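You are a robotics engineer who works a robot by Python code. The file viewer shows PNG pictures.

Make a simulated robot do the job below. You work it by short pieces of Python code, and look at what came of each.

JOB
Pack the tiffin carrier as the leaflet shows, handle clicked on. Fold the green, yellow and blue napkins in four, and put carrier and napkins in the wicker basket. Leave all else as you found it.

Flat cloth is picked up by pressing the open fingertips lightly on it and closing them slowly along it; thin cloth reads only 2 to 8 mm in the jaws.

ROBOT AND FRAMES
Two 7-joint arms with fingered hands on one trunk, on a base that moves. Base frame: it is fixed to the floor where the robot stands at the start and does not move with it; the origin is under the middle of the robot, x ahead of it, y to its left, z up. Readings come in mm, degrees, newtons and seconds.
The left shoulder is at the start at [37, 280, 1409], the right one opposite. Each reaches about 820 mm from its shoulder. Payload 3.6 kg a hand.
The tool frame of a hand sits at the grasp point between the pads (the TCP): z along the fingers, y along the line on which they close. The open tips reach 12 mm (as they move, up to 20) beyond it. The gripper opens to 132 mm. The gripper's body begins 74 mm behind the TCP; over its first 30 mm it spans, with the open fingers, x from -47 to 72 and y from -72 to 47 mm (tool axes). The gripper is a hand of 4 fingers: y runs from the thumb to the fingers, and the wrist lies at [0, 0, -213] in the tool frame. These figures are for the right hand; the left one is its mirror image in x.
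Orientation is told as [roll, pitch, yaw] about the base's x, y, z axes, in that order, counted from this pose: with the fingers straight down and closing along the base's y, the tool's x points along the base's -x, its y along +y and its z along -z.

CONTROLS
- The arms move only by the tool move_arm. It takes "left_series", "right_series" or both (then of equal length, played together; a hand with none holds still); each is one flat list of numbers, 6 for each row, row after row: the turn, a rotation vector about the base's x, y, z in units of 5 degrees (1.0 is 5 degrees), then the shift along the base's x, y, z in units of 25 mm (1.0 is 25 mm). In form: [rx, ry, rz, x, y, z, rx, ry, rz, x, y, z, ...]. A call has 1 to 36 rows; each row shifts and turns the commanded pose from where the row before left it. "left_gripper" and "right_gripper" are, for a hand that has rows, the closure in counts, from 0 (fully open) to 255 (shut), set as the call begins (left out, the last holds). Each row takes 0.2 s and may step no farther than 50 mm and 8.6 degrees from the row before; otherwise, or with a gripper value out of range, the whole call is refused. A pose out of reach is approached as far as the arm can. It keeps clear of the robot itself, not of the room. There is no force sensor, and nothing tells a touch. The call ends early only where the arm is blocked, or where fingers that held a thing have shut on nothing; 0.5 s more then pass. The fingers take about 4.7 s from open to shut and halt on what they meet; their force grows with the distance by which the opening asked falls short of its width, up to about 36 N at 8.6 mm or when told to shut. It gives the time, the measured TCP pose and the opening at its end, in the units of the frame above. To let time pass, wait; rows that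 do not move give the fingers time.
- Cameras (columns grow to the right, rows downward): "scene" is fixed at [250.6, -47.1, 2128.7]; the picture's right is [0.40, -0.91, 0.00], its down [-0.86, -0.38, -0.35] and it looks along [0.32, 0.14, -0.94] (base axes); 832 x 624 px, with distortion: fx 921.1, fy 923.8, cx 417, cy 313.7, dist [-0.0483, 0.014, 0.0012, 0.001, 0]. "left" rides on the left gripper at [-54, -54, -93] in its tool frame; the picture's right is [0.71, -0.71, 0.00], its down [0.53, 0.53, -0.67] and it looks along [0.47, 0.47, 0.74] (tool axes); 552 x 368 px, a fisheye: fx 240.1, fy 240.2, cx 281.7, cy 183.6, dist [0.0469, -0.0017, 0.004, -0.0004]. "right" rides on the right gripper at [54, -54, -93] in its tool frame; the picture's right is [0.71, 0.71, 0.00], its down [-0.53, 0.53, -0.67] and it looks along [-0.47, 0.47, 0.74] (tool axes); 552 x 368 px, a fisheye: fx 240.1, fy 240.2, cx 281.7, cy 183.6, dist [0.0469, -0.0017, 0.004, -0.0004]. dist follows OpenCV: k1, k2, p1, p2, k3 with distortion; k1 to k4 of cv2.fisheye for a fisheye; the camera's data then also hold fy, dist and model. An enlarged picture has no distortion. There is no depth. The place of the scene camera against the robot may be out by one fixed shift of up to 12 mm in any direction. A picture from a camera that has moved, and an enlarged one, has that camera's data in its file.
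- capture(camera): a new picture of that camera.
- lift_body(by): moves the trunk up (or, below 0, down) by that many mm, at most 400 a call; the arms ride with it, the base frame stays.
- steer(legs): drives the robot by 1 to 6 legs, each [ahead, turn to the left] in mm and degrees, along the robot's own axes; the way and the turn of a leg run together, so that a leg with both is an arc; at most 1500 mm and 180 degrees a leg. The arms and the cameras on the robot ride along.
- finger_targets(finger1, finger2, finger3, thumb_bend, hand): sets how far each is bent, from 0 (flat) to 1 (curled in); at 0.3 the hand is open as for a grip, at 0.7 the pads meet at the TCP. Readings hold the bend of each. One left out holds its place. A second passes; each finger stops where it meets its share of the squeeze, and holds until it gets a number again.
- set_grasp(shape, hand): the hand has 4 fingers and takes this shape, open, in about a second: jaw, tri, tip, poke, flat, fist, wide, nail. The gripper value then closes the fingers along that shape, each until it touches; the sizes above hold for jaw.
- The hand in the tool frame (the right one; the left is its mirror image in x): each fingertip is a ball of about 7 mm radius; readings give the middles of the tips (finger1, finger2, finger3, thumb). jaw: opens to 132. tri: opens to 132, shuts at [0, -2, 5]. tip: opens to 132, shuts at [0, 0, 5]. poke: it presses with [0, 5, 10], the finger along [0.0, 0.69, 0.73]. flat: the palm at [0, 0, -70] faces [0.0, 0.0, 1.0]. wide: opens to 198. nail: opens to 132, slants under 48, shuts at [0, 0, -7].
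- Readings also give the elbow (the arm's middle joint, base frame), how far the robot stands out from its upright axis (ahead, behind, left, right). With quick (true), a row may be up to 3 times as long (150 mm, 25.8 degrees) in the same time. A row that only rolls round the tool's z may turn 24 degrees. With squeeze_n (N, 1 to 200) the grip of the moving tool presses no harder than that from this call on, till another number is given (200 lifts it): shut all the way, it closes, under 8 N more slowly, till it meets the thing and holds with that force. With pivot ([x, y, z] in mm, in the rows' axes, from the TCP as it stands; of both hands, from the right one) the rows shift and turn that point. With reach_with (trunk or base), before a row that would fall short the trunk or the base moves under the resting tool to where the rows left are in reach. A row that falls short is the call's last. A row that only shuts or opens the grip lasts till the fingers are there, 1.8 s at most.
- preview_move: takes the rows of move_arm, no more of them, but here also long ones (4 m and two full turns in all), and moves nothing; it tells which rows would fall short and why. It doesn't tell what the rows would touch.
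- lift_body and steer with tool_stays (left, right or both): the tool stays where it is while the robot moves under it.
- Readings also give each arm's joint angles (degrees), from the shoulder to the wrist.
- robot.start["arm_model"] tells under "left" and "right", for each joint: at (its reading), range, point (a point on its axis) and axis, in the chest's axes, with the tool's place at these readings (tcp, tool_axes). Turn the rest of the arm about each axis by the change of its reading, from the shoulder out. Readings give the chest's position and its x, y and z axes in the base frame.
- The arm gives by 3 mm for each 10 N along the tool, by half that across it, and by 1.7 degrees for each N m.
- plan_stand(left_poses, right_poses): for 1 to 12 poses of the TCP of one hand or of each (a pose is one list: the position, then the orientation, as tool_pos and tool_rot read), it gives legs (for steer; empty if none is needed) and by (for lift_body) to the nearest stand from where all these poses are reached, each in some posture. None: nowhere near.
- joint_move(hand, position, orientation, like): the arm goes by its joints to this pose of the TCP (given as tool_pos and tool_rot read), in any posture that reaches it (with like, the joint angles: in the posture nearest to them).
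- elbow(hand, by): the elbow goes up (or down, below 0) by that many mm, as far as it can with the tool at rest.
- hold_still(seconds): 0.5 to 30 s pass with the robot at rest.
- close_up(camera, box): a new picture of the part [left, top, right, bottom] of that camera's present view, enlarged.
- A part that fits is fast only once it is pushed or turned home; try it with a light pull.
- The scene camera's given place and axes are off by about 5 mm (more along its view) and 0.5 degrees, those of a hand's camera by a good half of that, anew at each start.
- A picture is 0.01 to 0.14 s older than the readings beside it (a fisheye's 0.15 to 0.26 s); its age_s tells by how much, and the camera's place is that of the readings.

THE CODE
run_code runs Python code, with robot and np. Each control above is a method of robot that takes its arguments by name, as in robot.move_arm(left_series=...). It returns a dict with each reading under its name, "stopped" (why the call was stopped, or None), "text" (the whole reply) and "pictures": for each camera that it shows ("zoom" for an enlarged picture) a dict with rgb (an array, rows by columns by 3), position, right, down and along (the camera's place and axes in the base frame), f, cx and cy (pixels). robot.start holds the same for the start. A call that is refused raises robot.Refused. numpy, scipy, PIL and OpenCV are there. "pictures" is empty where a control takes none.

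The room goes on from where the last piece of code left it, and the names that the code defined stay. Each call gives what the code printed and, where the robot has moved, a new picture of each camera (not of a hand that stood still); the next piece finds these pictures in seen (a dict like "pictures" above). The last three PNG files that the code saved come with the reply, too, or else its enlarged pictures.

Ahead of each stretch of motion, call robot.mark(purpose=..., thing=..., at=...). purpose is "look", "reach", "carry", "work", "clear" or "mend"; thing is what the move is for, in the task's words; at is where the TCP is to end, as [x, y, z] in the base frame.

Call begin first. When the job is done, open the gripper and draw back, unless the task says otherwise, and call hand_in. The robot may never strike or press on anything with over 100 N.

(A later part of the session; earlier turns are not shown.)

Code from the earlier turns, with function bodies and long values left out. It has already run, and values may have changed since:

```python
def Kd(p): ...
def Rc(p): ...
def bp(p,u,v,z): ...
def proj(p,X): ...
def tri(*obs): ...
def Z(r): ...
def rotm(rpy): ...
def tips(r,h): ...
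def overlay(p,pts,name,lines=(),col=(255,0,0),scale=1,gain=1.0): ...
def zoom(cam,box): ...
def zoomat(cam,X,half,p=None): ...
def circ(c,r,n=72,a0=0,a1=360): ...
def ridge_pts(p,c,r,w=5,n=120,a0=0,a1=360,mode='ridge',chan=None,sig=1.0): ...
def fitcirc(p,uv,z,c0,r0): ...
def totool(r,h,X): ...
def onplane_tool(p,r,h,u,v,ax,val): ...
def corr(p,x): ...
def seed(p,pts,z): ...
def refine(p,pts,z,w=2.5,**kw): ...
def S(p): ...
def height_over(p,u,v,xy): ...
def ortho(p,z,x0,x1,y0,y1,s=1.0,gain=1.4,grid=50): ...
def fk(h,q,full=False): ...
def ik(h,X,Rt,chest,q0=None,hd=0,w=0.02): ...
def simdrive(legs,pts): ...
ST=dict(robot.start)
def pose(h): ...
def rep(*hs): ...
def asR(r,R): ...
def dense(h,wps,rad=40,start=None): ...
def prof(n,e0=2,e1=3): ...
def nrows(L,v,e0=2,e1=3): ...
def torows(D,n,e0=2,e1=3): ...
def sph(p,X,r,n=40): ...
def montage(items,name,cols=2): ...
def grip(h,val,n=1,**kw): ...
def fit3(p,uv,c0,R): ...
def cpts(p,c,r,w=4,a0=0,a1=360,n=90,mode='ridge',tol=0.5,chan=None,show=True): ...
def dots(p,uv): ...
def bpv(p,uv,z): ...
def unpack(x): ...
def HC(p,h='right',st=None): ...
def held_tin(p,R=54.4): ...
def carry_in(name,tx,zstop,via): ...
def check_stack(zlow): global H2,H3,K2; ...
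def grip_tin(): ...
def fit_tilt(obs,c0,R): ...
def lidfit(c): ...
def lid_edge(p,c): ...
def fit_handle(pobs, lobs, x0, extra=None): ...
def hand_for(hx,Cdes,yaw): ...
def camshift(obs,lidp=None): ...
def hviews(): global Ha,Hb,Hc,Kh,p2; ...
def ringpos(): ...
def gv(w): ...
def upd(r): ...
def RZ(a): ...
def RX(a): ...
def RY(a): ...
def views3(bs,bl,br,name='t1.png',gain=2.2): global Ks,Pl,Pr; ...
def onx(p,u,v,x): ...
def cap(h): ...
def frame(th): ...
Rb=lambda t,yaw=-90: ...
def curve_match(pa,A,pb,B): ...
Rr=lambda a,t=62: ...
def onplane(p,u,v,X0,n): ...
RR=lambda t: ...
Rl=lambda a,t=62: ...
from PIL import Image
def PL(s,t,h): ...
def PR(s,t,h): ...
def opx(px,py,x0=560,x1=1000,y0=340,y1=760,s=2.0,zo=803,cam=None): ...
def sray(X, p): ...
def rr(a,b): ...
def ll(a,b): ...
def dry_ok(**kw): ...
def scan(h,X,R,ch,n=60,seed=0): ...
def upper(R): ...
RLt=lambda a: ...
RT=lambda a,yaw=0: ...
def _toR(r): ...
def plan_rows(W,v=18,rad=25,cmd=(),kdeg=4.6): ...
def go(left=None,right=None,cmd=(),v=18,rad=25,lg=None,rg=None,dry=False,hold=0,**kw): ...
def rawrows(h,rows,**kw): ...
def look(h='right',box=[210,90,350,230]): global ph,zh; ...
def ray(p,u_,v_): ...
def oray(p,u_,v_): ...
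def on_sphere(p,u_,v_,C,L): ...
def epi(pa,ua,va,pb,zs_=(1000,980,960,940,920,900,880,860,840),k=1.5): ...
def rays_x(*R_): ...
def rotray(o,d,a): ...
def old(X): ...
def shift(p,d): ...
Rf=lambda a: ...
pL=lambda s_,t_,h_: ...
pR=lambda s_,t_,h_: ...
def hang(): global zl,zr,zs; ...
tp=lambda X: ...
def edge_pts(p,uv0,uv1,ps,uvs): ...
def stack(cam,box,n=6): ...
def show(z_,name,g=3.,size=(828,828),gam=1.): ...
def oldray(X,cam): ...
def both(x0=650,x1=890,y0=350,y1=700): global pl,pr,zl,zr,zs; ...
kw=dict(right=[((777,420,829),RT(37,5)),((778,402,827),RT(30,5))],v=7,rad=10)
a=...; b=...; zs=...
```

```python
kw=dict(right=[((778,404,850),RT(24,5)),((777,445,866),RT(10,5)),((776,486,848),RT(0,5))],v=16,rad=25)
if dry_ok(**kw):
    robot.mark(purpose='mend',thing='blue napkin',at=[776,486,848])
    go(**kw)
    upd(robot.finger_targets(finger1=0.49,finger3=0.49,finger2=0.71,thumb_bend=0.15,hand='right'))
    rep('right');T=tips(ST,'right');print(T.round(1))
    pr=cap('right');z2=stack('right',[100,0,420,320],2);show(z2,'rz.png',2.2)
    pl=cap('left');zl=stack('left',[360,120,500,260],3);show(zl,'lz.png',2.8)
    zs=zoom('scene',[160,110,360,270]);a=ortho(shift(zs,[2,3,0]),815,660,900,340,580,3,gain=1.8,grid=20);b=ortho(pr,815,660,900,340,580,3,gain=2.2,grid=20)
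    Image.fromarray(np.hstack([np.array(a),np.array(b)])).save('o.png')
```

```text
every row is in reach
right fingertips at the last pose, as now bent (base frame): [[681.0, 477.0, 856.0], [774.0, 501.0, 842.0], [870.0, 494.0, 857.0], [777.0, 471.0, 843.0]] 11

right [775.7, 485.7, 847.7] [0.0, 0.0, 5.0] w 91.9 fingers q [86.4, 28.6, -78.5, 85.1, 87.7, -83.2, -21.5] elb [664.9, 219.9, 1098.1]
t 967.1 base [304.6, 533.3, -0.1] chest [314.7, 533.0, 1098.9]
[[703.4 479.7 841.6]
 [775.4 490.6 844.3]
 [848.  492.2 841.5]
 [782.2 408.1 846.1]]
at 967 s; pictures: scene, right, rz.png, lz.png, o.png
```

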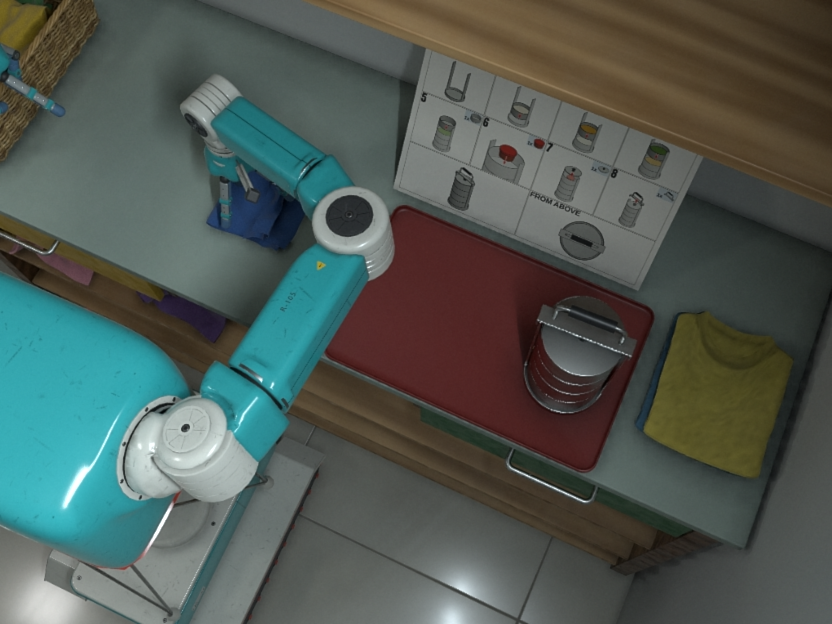

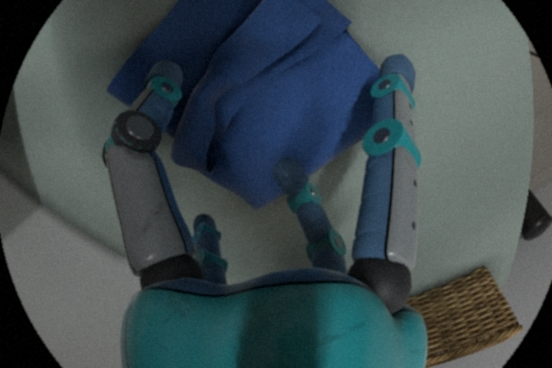

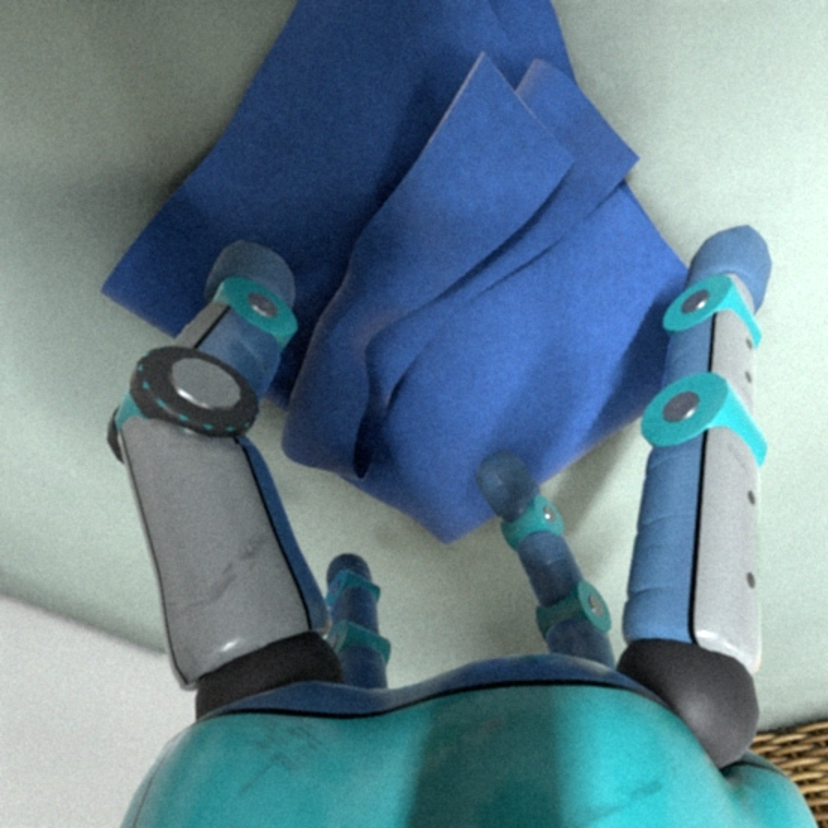

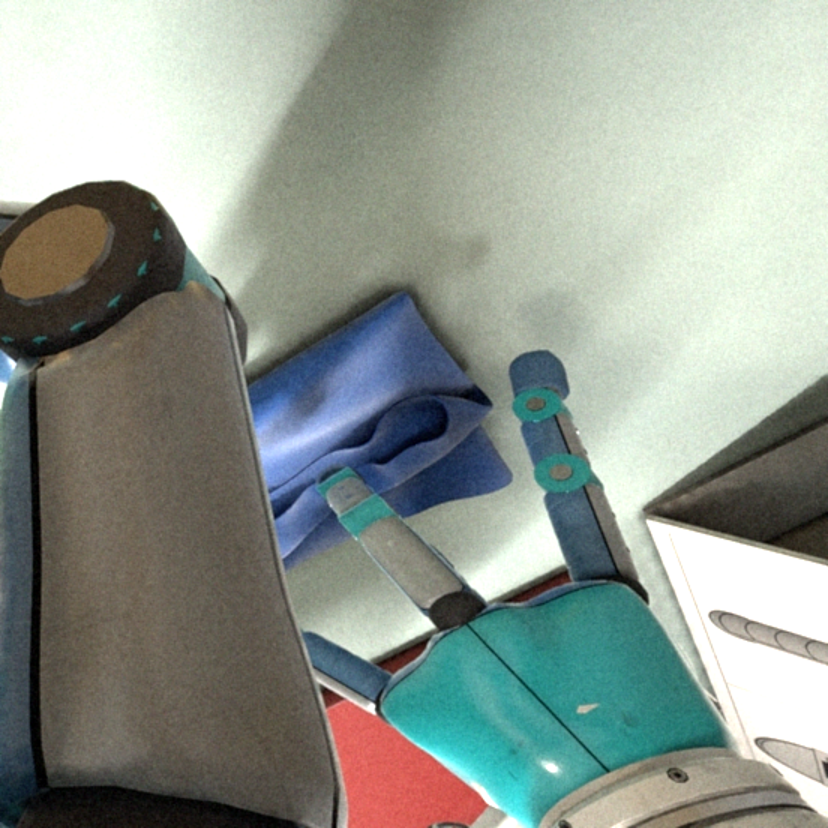

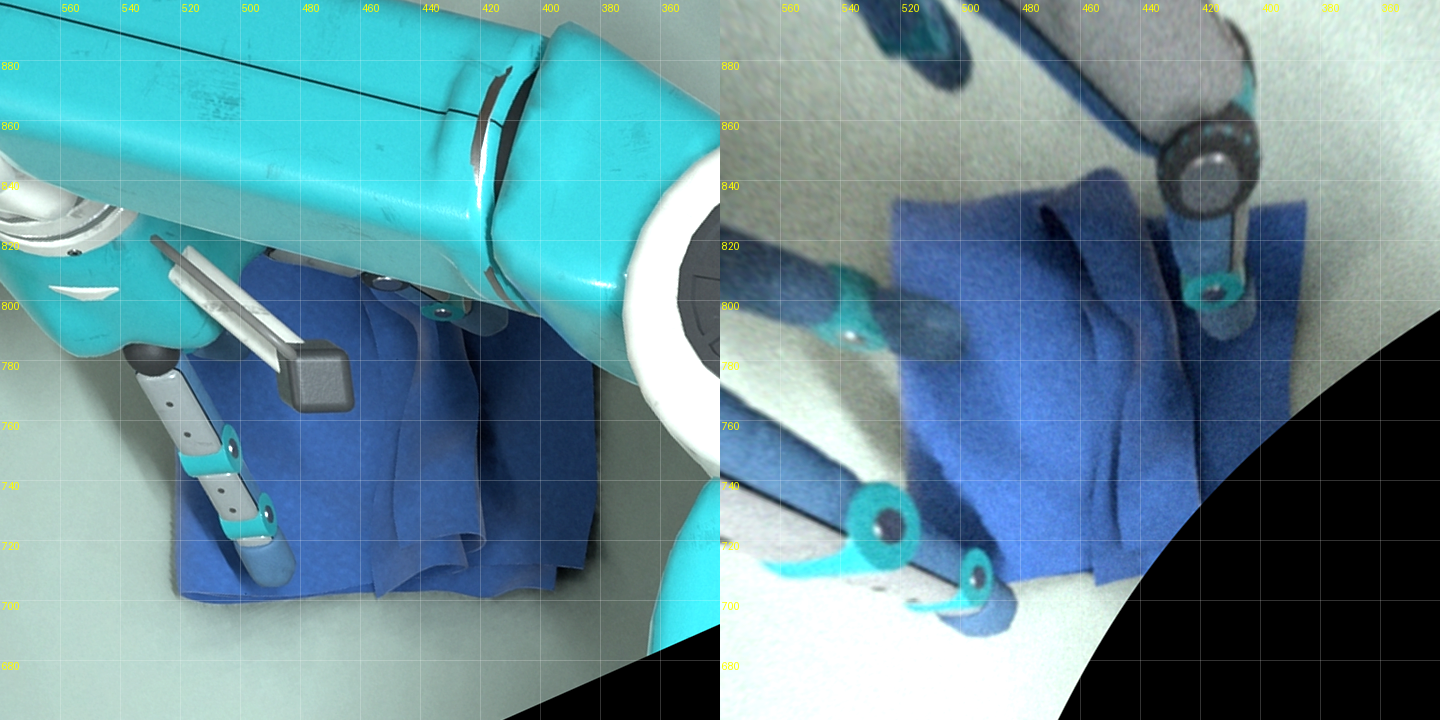

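```python
r=robot.capture(camera='right');print(r['text'][:1500])
print({k:v for k,v in ST.items() if k.startswith('right') and ('bend' in k or 'finger' in k or 'thumb' in k)})
```

```text
taken
{'right_bend': [0.28, 0.71, 0.28, 0.34], 'right_fingertips': [[72.6, 0.3, 6.1], [-0.1, 4.9, 3.4], [-72.6, 0.2, 6.2], [0.3, -77.9, 1.6]]}
at 967 s; pictures: none, as the robot has not moved
```

```python
upd(robot.finger_targets(finger1=0.49,finger3=0.49,finger2=0.71,thumb_bend=0.18,hand='right'))
print(ST['right_bend'],ST['right_fingertips']);T=tips(ST,'right');print(T.round(1))
pr=cap('right');z2=stack('right',[100,0,420,320],2);show(z2,'rz.png',2.2)
# heights of flap features
pl=cap('left')
```

```text
[0.32, 0.71, 0.33, 0.31] [[67.7, -0.2, 8.6], [-0.1, 4.9, 3.4], [-66.9, 0.1, 8.0], [0.0, -86.3, -2.2]]
[[708.3 479.6 839.2]
 [775.4 490.6 844.4]
 [842.3 491.6 839.8]
 [783.2 399.7 850. ]]
at 968 s; pictures: scene, rz.png
```

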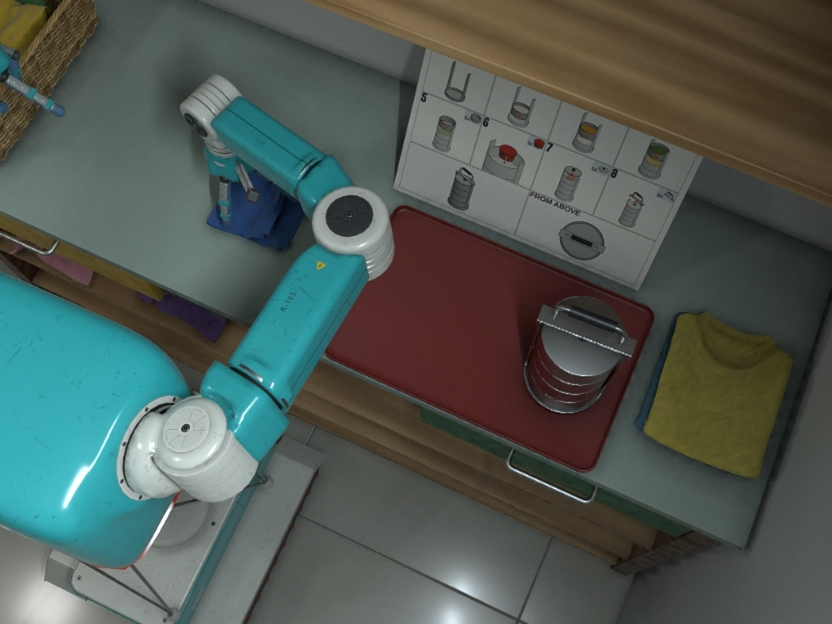

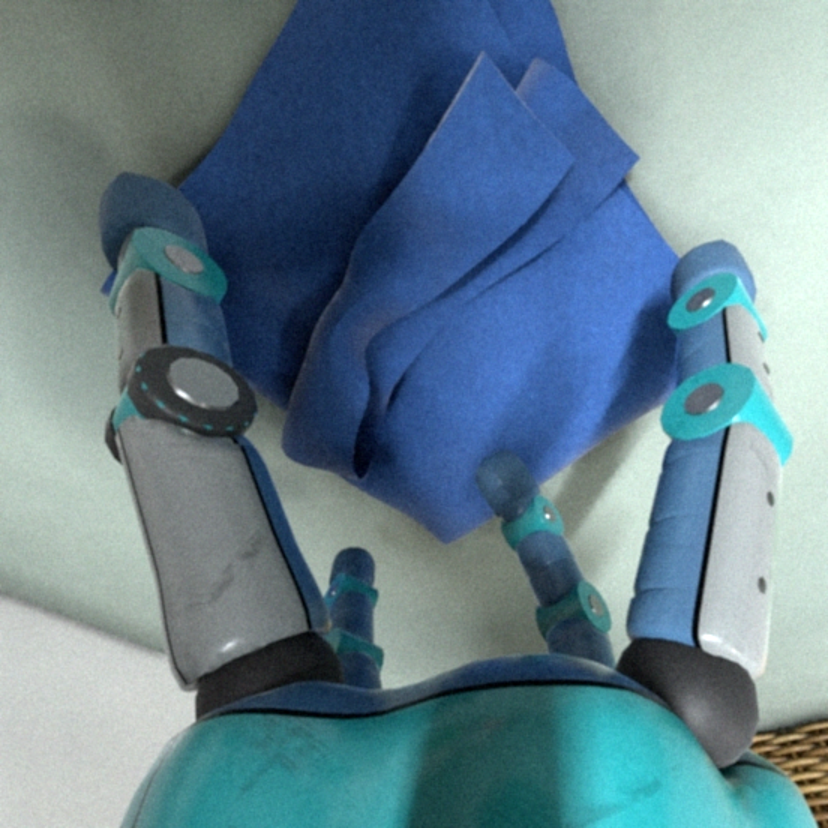

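```python
r=upd(robot.finger_targets(finger1=0.47,finger3=0.47,hand='right'))
print(ST['right_bend'],ST['right_fingertips']);T=tips(ST,'right');print(T.round(1));print(ST['text'][:600] if 'text' in ST else '')
pr=cap('right');z2=stack('right',[100,0,420,320],2);show(z2,'rz.png',2.2)
```

```text
[0.44, 0.71, 0.43, 0.23] [[50.3, -0.5, 6.8], [-0.1, 4.9, 3.4], [-51.3, 0.4, 6.5], [0.0, -87.1, -1.5]]
[[725.6 480.8 841. ]
 [775.4 490.6 844.4]
 [826.8 490.6 841.3]
 [783.3 398.9 849.3]]
time: 969.7
left_tool_pos: [715.3, 815.2, 990.2]
left_tool_rot: [-7.9, 0.1, 90.0]
left_grip_width: 28.6
left_shape: tip
left_bend: [0.05, 0.62, 0.06, 0.61]
left_fingertips: [[-96.2, 0.1, -8.7], [0.1, 21.3, 5.3], [95.1, -0.2, -8.1], [0.0, -21.4, 4.9]]
left_joint angles: [130.6, 77.0, -121.9, 122.0, -70.7, 63.4, 57.1]
left_elbow: [504.1, 1021.0, 1299.0]
right_tool_pos: [775.7, 485.7, 847.8]
right_tool_rot: [0.0, 0.0, 5.0]
right_grip_width: 85.9
right_shape: fingers
right_bend: [0.44, 0.71, 0.43, 0.23]
right_fingertips: [[50.3, -0.5, 6.8], [-0.1, 4.9, 3.4], [-51.3, 0.4, 6.5], [0.0, -87.1, -1.5]]
at 970 s; pictures: scene, right, rz.png
```

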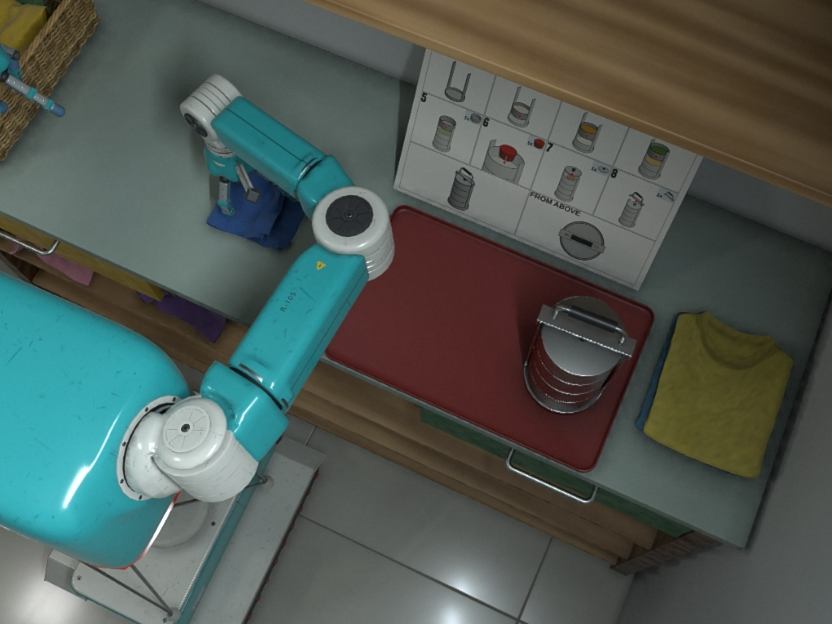

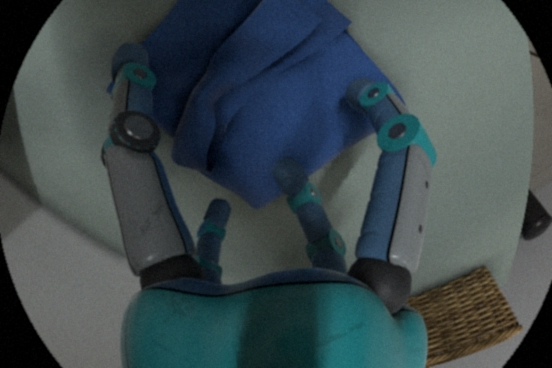

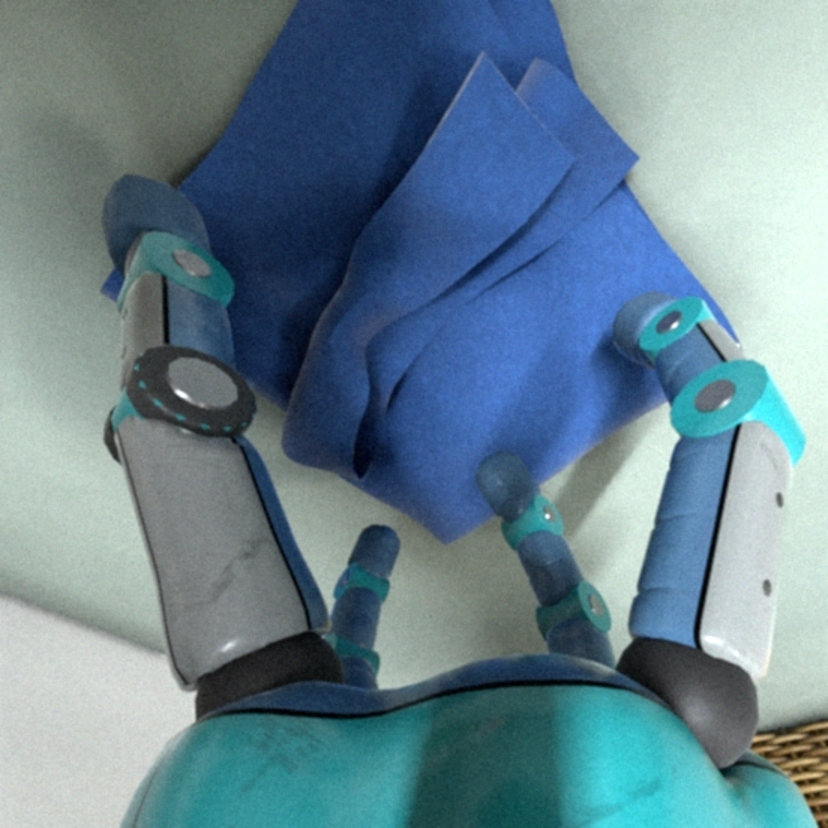

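```python
kw=dict(right=[((774,486,823),RT(0,6)),((777,455,823),RT(0,6)),((779,432,822),RT(0,5))],v=8,rad=6)
if dry_ok(**kw):
    robot.mark(purpose='mend',thing='blue napkin',at=[779,432,822])
    go(**kw);rep('right');T=tips(ST,'right');print(T.round(1))
    pr=cap('right');z2=stack('right',[100,0,420,320],2);show(z2,'rz.png',2.2)
    pl=cap('left');zl=stack('left',[360,120,500,260],3);show(zl,'lz.png',2.8)
    zs=zoom('scene',[160,110,360,270]);a=ortho(shift(zs,[2,3,0]),812,660,900,340,580,3,gain=1.8,grid=20);b=ortho(pr,812,660,900,340,580,3,gain=2.2,grid=20)
    Image.fromarray(np.hstack([np.array(a),np.array(b)])).save('o.png')
```

```text
every row is in reach
right fingertips at the last pose, as now bent (base frame): [[729.0, 428.0, 815.0], [779.0, 437.0, 818.0], [830.0, 437.0, 815.0], [787.0, 346.0, 824.0]] 12

right [778.9, 432.1, 822.1] [0.1, 0.0, 5.5] w 82.6 fingers q [81.7, 36.0, -79.2, 90.1, 85.2, -80.8, -25.1] elb [655.0, 173.9, 1085.1]
t 972.6 base [304.6, 533.3, -0.1] chest [314.7, 533.0, 1098.9]
[[734.2 428.  816.8]
 [778.5 437.  818.7]
 [823.9 435.4 817.3]
 [787.4 346.6 824.3]]
at 973 s; pictures: scene, right, rz.png, lz.png, o.png
```

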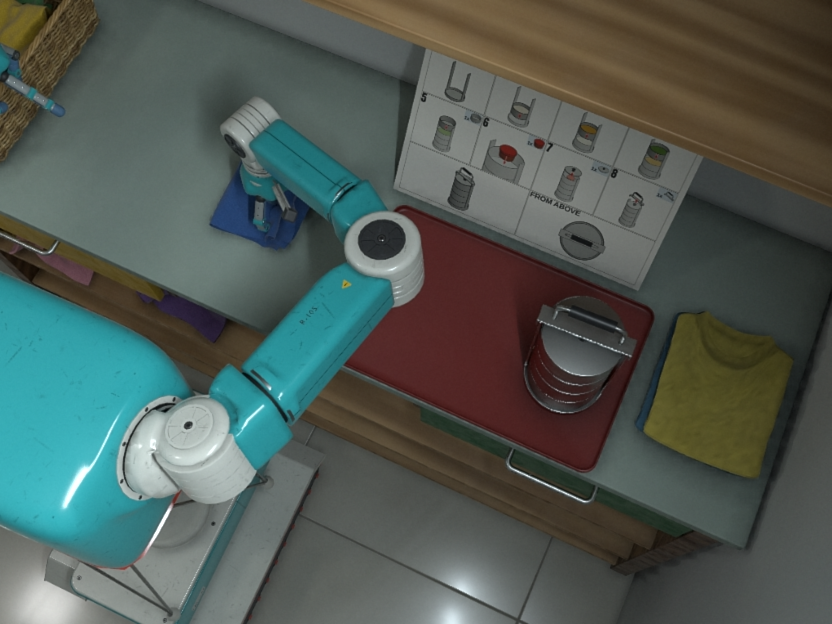

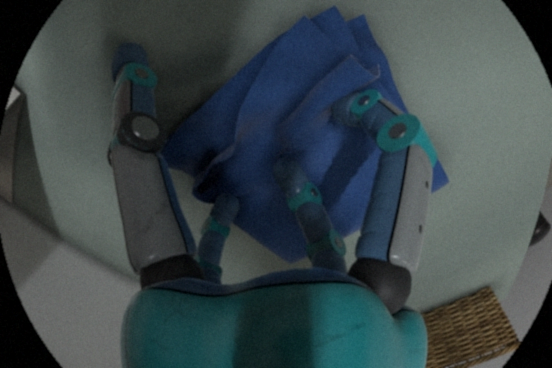

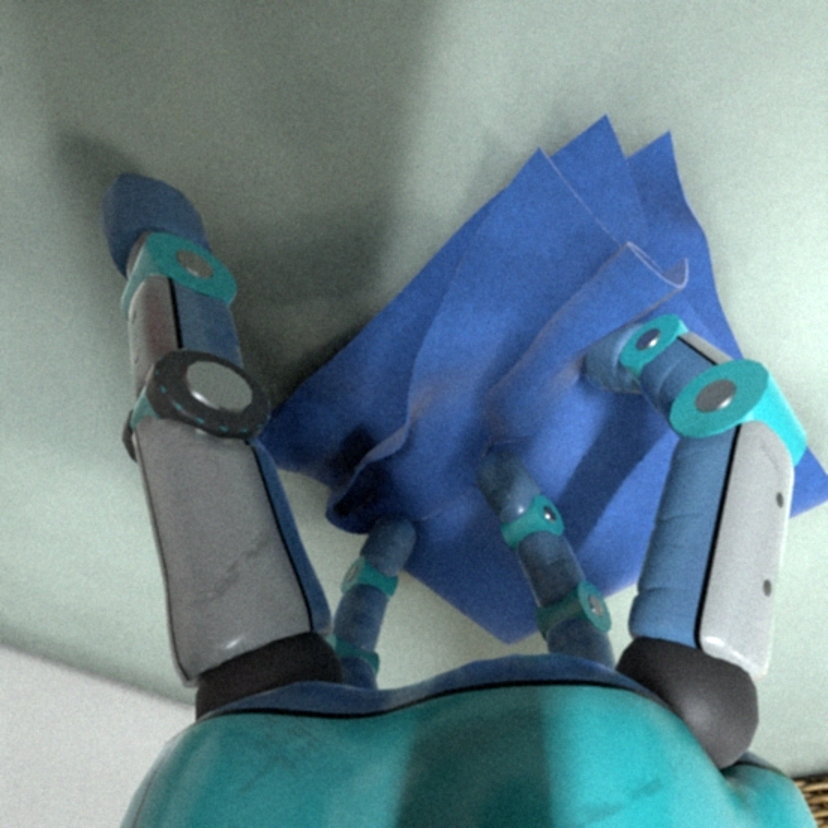

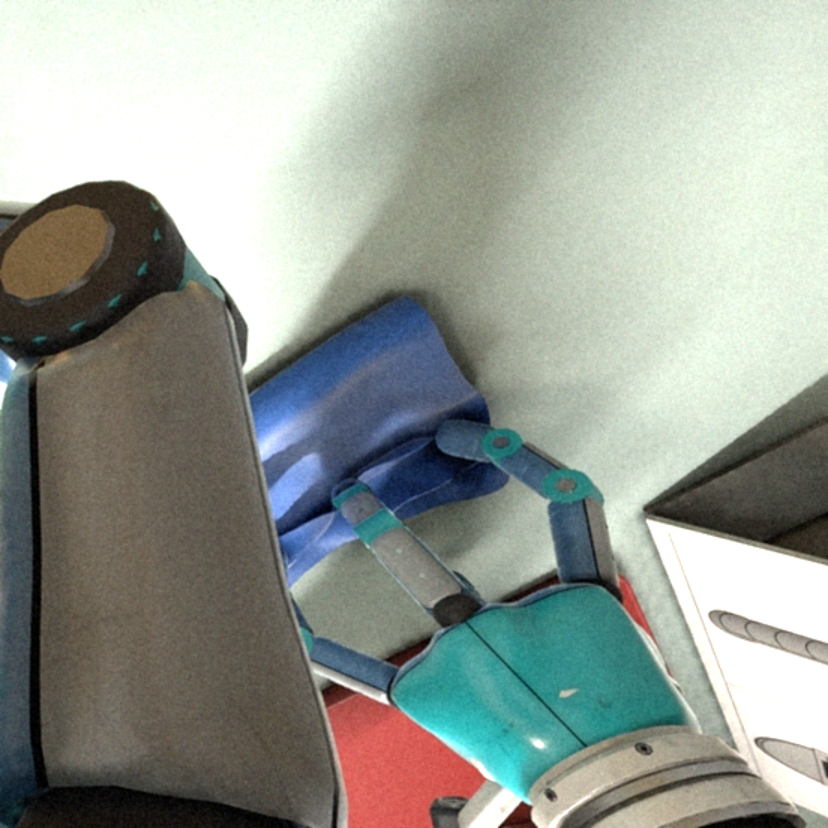

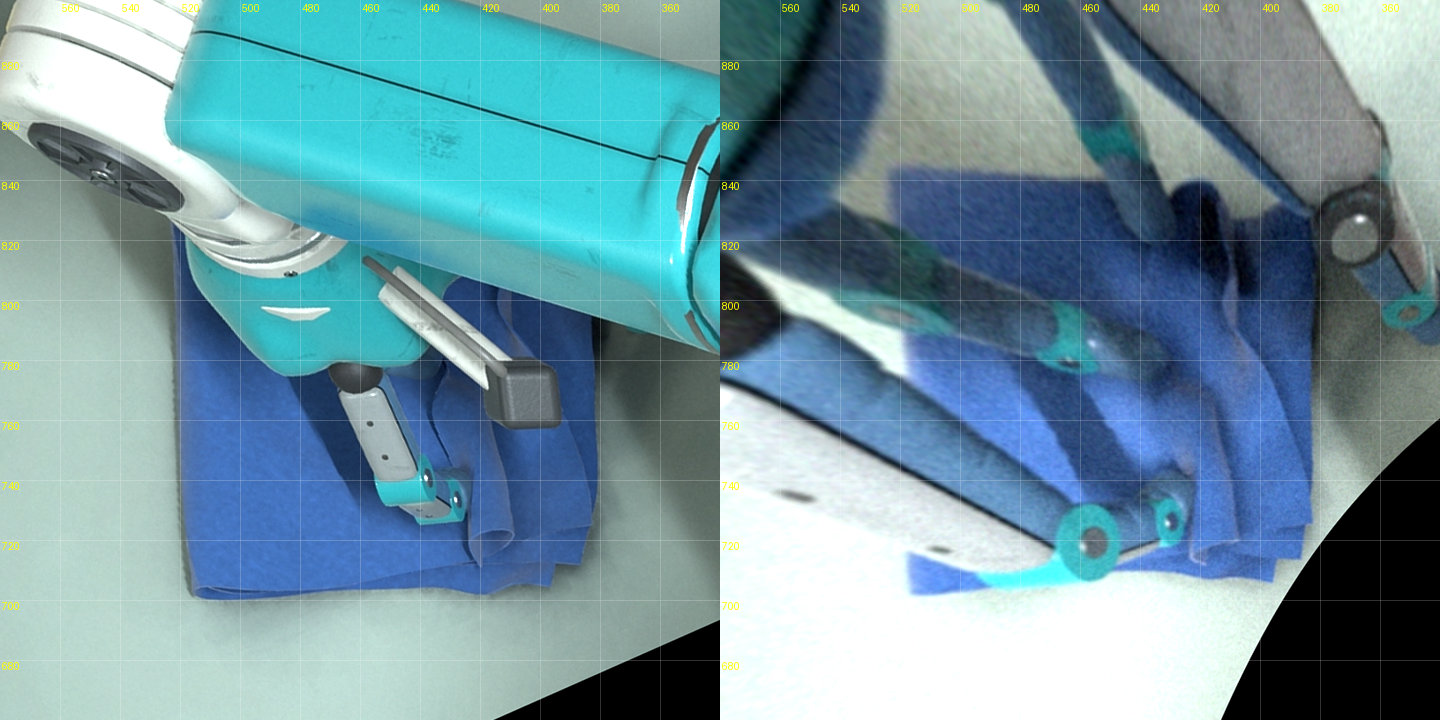

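```python
kw=dict(right=[((780,412,824),RT(0,4)),((780,396,829),RT(0,3)),((778,385,850),RT(0,3))],v=8,rad=8)
if dry_ok(**kw):
    robot.mark(purpose='mend',thing='blue napkin',at=[778,385,850])
    go(**kw);rep('right');T=tips(ST,'right');print(T.round(1))
    pr=cap('right');z2=stack('right',[130,20,450,340],2);show(z2,'rz.png',2.2)
    pl=cap('left');zl=stack('left',[360,120,500,260],3);show(zl,'lz.png',2.8)
    zs=zoom('scene',[160,110,360,270]);a=ortho(shift(zs,[2,3,0]),812,660,900,340,580,3,gain=1.8,grid=20);b=ortho(pr,812,660,900,340,580,3,gain=2.2,grid=20)
    Image.fromarray(np.hstack([np.array(a),np.array(b)])).save('o.png')
```

```text
every row is in reach
right fingertips at the last pose, as now bent (base frame): [[734.0, 383.0, 845.0], [778.0, 390.0, 846.0], [823.0, 387.0, 845.0], [782.0, 299.0, 852.0]] 10

right [778.5, 384.9, 849.6] [-0.4, -0.1, 2.9] w 82.6 fingers q [82.9, 44.8, -78.3, 96.1, 88.2, -82.3, -24.9] elb [643.1, 133.0, 1105.1]
t 975.0 base [304.6, 533.3, -0.1] chest [314.8, 533.1, 1096.9]
[[733.7 382.8 844.2]
 [778.4 389.8 846.2]
 [823.6 386.1 844.9]
 [783.  297.6 851.7]]
at 975 s; pictures: scene, right, rz.png, lz.png, o.png
```

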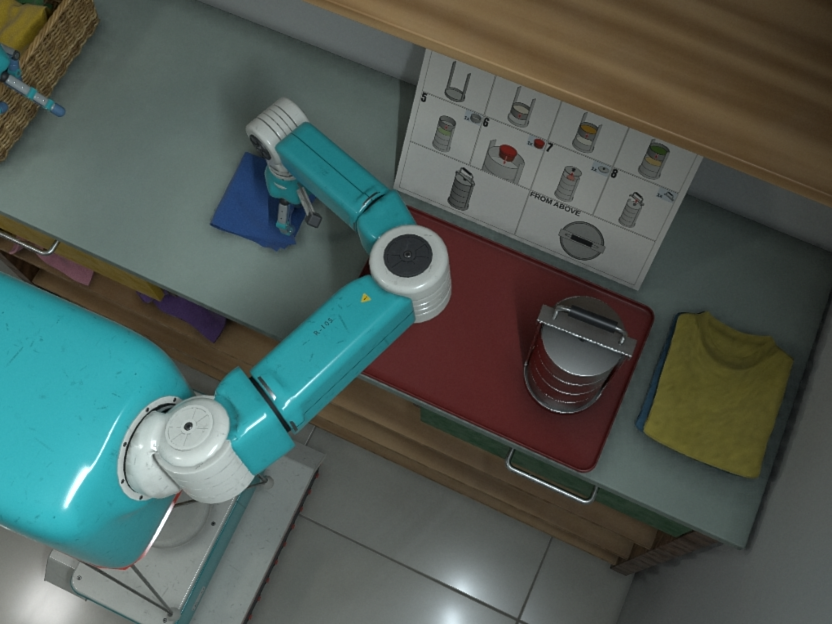

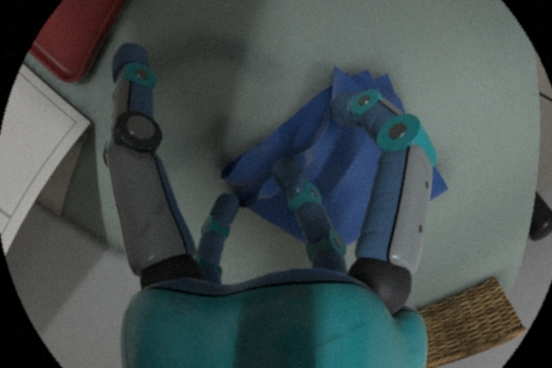

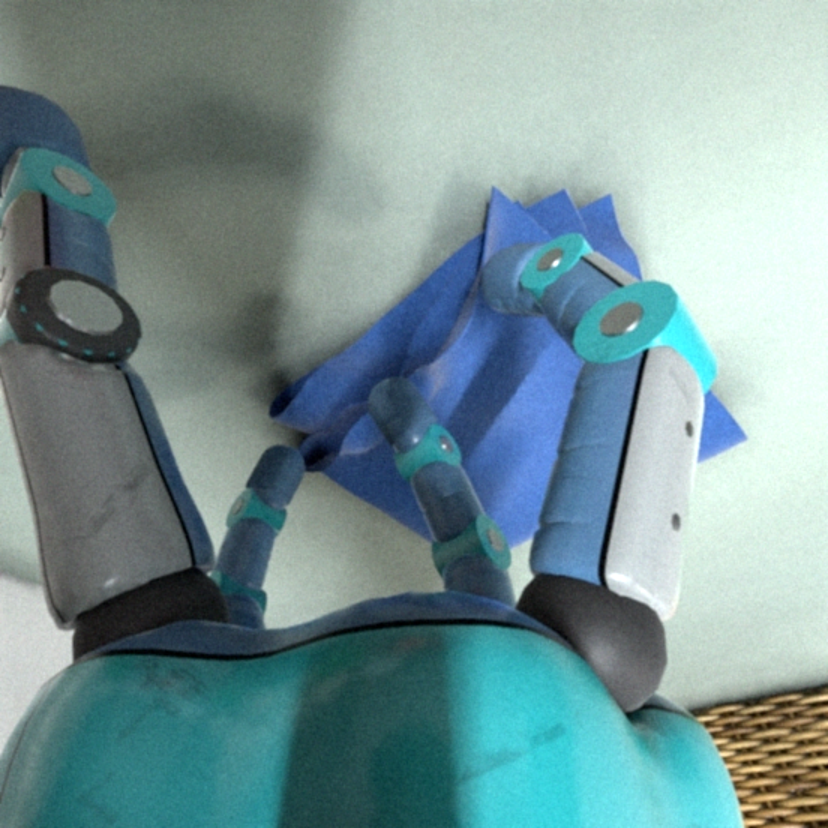

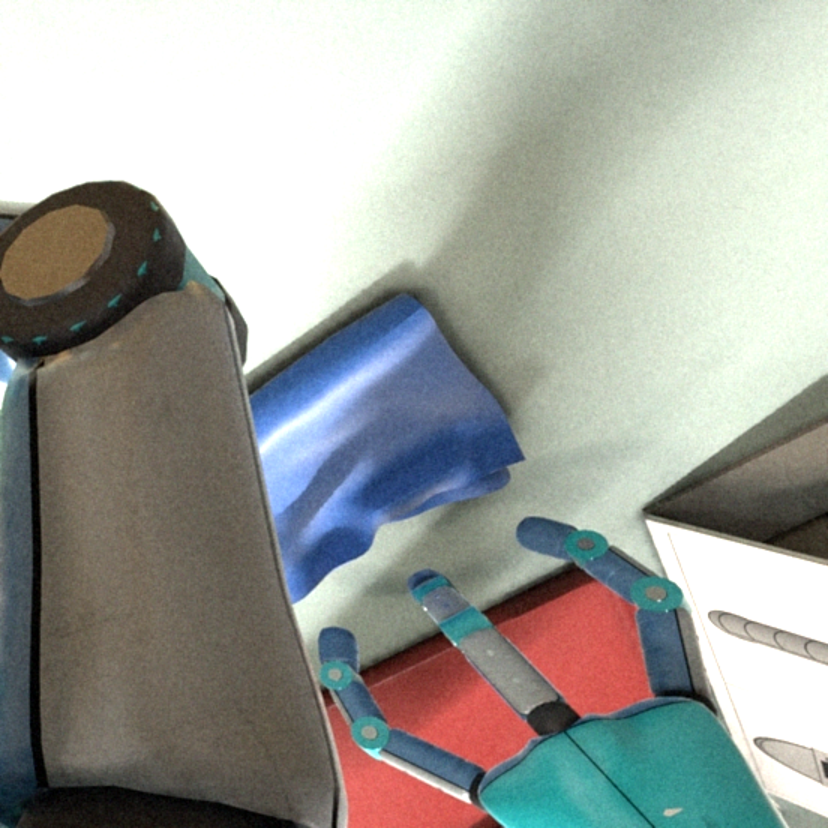

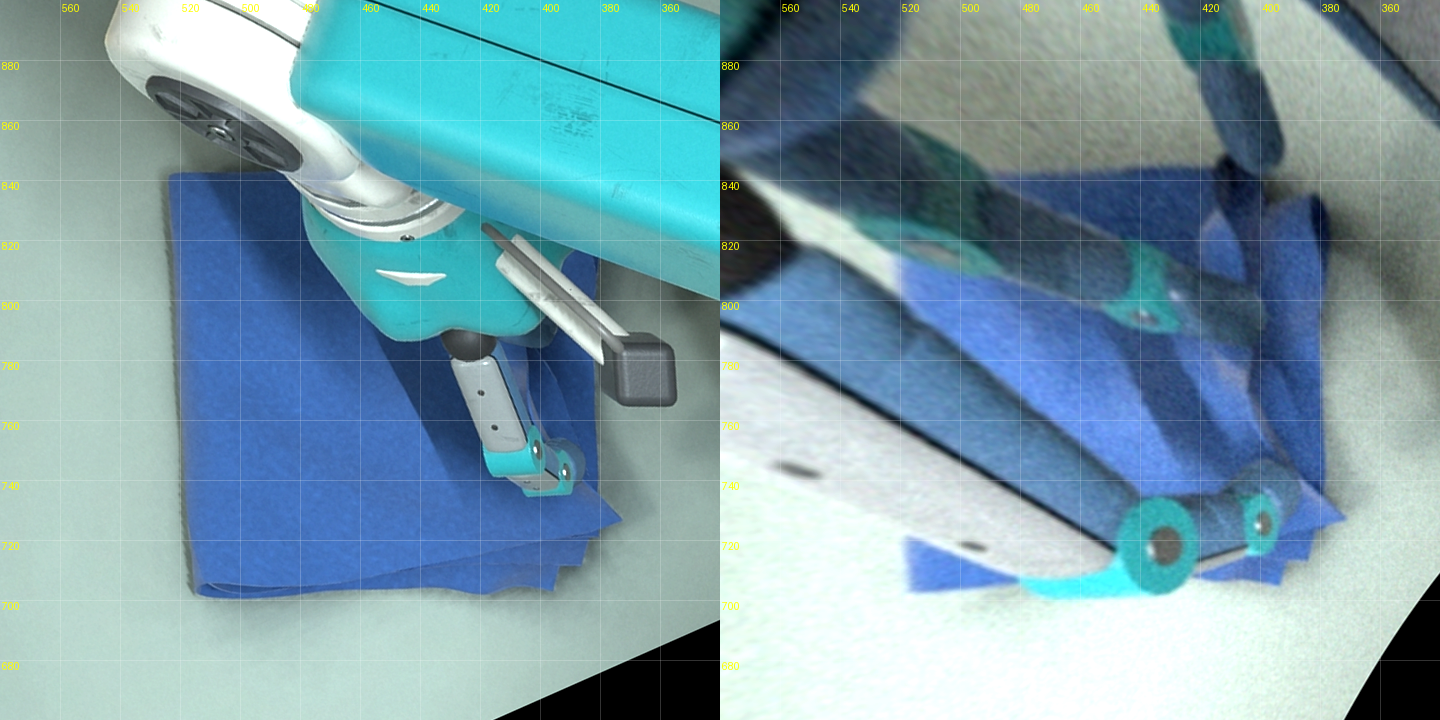

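```python
kw=dict(right=[((750,300,920),RT(0,0)),((705,190,990),RT(0,-10))],left=[((742,600,935),RT(-4,90)),((753,448,850),RT(-2.5,90))],v=26,rad=60)
if dry_ok(**kw):
    robot.mark(purpose='reach',thing='blue napkin',at=[753,448,850])
    go(**kw)
    upd(robot.finger_targets(thumb_bend=0.695,hand='left'))
    upd(robot.finger_targets(finger2=0.47,hand='left'))
    rep();T=tips(ST,'left');print(T.round(1),ST['left_bend'])
    pl=cap('left');pr=cap('right')
    zl=stack('left',[130,20,410,300],3);show(zl,'lz.png',2.6)
    zr=stack('right',[200,130,380,310],3);show(zr,'rz.png',2.4)
    zs=zoom('scene',[160,110,360,270]);a=ortho(shift(zs,[5,3,0]),805,660,900,340,580,3,gain=1.8,grid=20);b=ortho(pl,803,660,900,340,580,3,gain=2.4,grid=20)
    Image.fromarray(np.hstack([np.array(a),np.array(b)])).save('o.png')
```

```text
every row is in reach
left fingertips at the last pose, as now bent (base frame): [[752.0, 544.0, 859.0], [732.0, 448.0, 844.0], [752.0, 353.0, 858.0], [774.0, 448.0, 846.0]]
right fingertips at the last pose, as now bent (base frame): [[662.0, 198.0, 985.0], [706.0, 195.0, 986.0], [749.0, 182.0, 985.0], [690.0, 105.0, 992.0]] 18

left [751.9, 448.2, 850.2] [-2.8, -0.3, 90.3] w 82.6 fingers q [113.0, 5.3, -108.3, 67.2, -60.3, 61.3, 73.8] elb [636.2, 687.9, 1186.0]
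right [705.4, 190.5, 989.9] [0.1, 0.0, -10.4] w 84.0 fingers q [85.2, 85.8, -68.1, 116.3, 105.5, -91.3, -29.5] elb [498.1, -11.9, 1190.1]
t 981.4 base [304.6, 533.3, -0.1] chest [314.7, 533.1, 1097.4]
[[750.9 544.3 859.4]
 [708.2 447.7 841.6]
 [752.2 353.1 857.8]
 [761.7 447.6 845.5]] [0.05, 0.47, 0.06, 0.69]
at 981 s; pictures: scene, right, left, lz.png, rz.png, o.png
```

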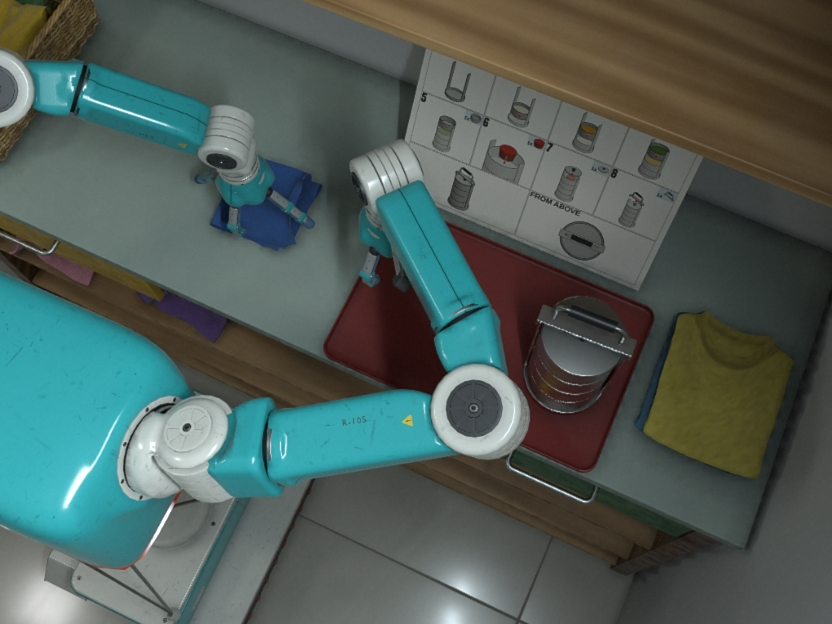

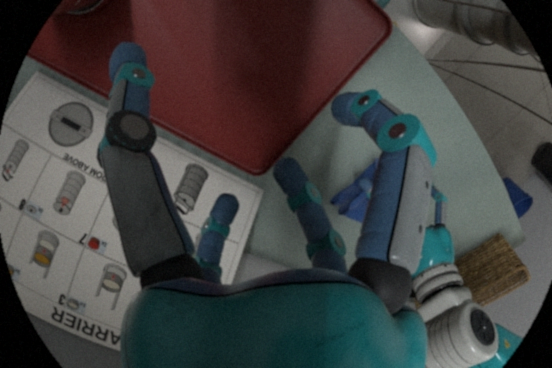

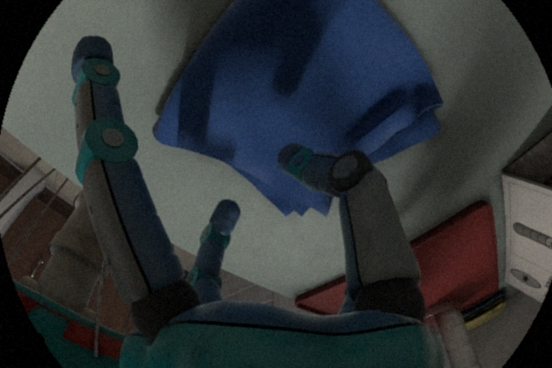

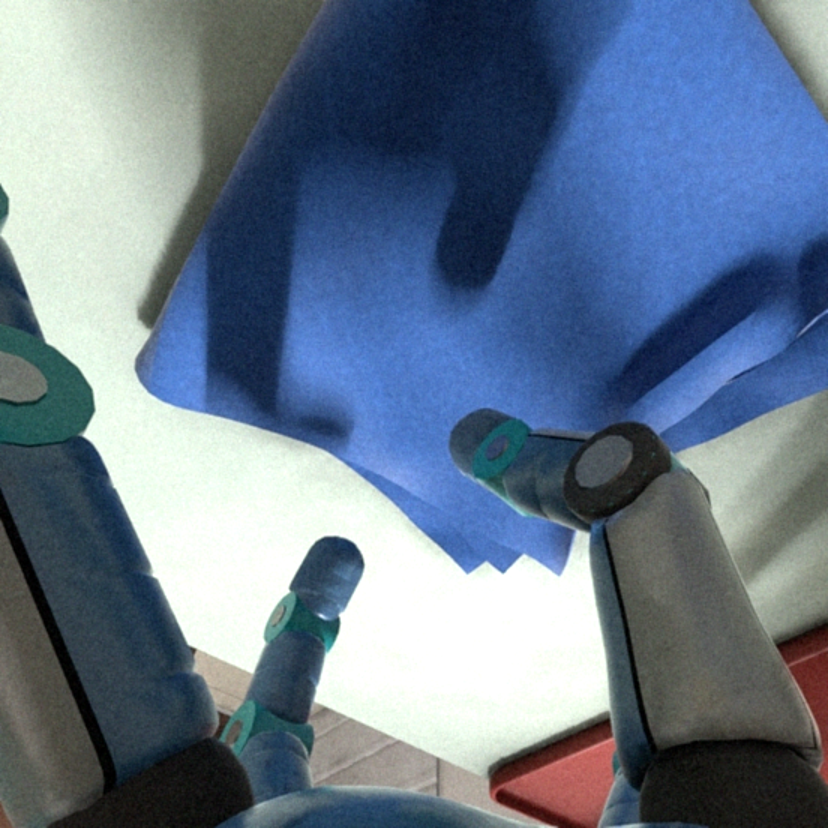

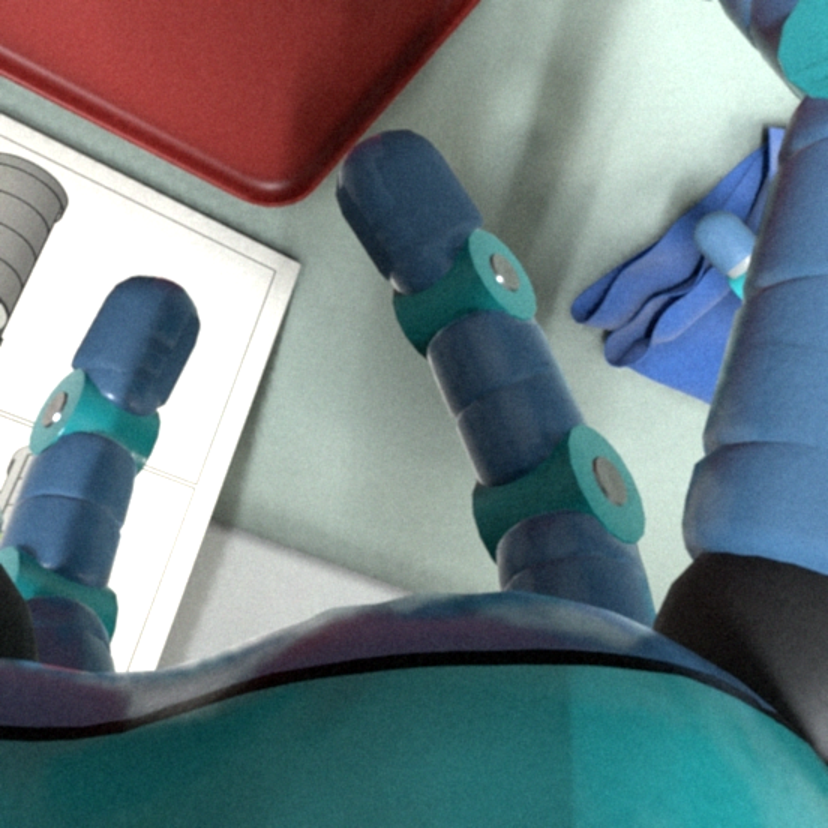

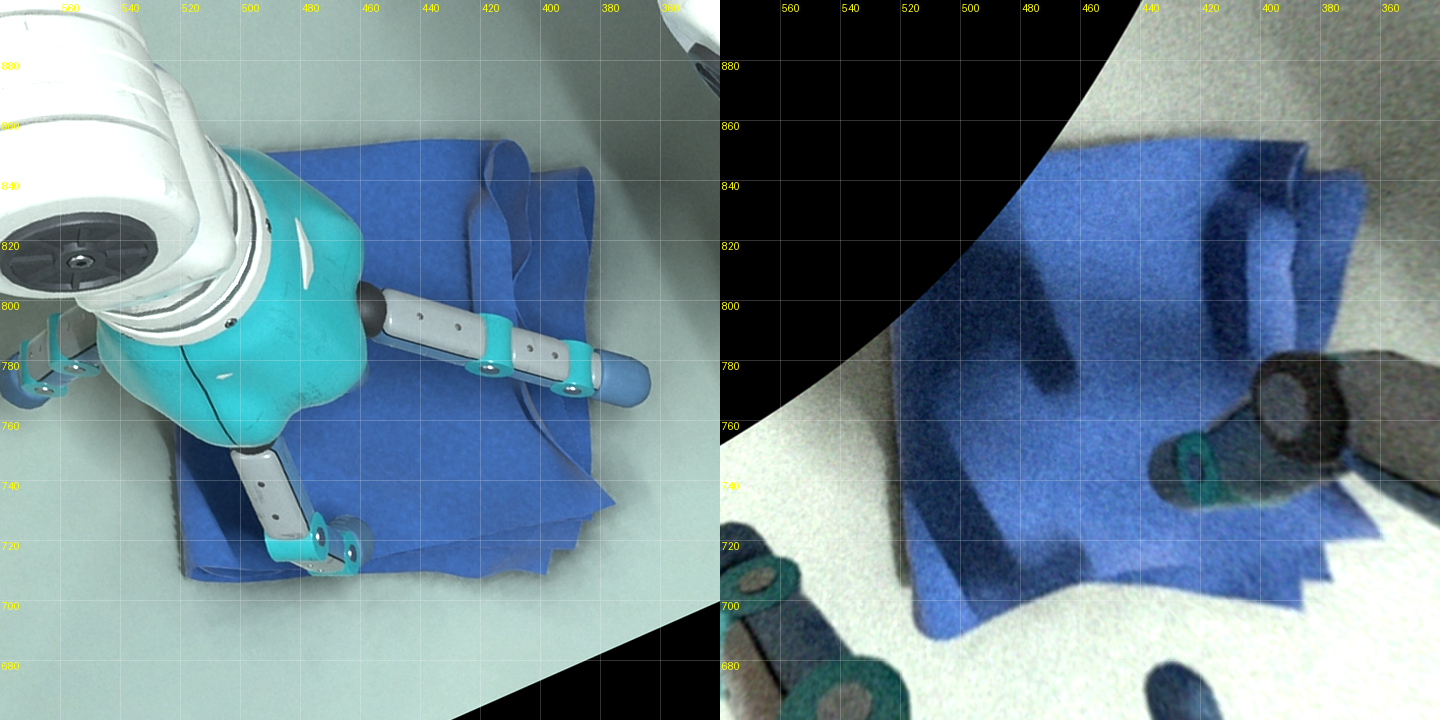

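```python
z2=stack('left',[190,140,320,250],4);show(z2,'lz.png',2.8)
print('told proj',proj(z2,T[1][None])*1.5, 'ball px',7/np.linalg.norm(T[1]-z2['position'])*z2['f']*1.5, z2['rgb'].shape)
print('f2 cam',bp(zl,333/1.5,568/1.5,T[1][2]).round(1),'thumb cam',bp(zl,484/1.5,442/1.5,T[3][2]).round(1))
ortho(z2,802.3,680,750,380,500,7.0,gain=2.6,grid=10).save('o.png')
```

```text
told proj [[287.1 473.9]] ball px 67.41319593156193 (552, 552, 3)
f2 cam [700.4 445.7 841.6] thumb cam [760.  448.3 845.5]
at 981 s; pictures: lz.png, o.png
```

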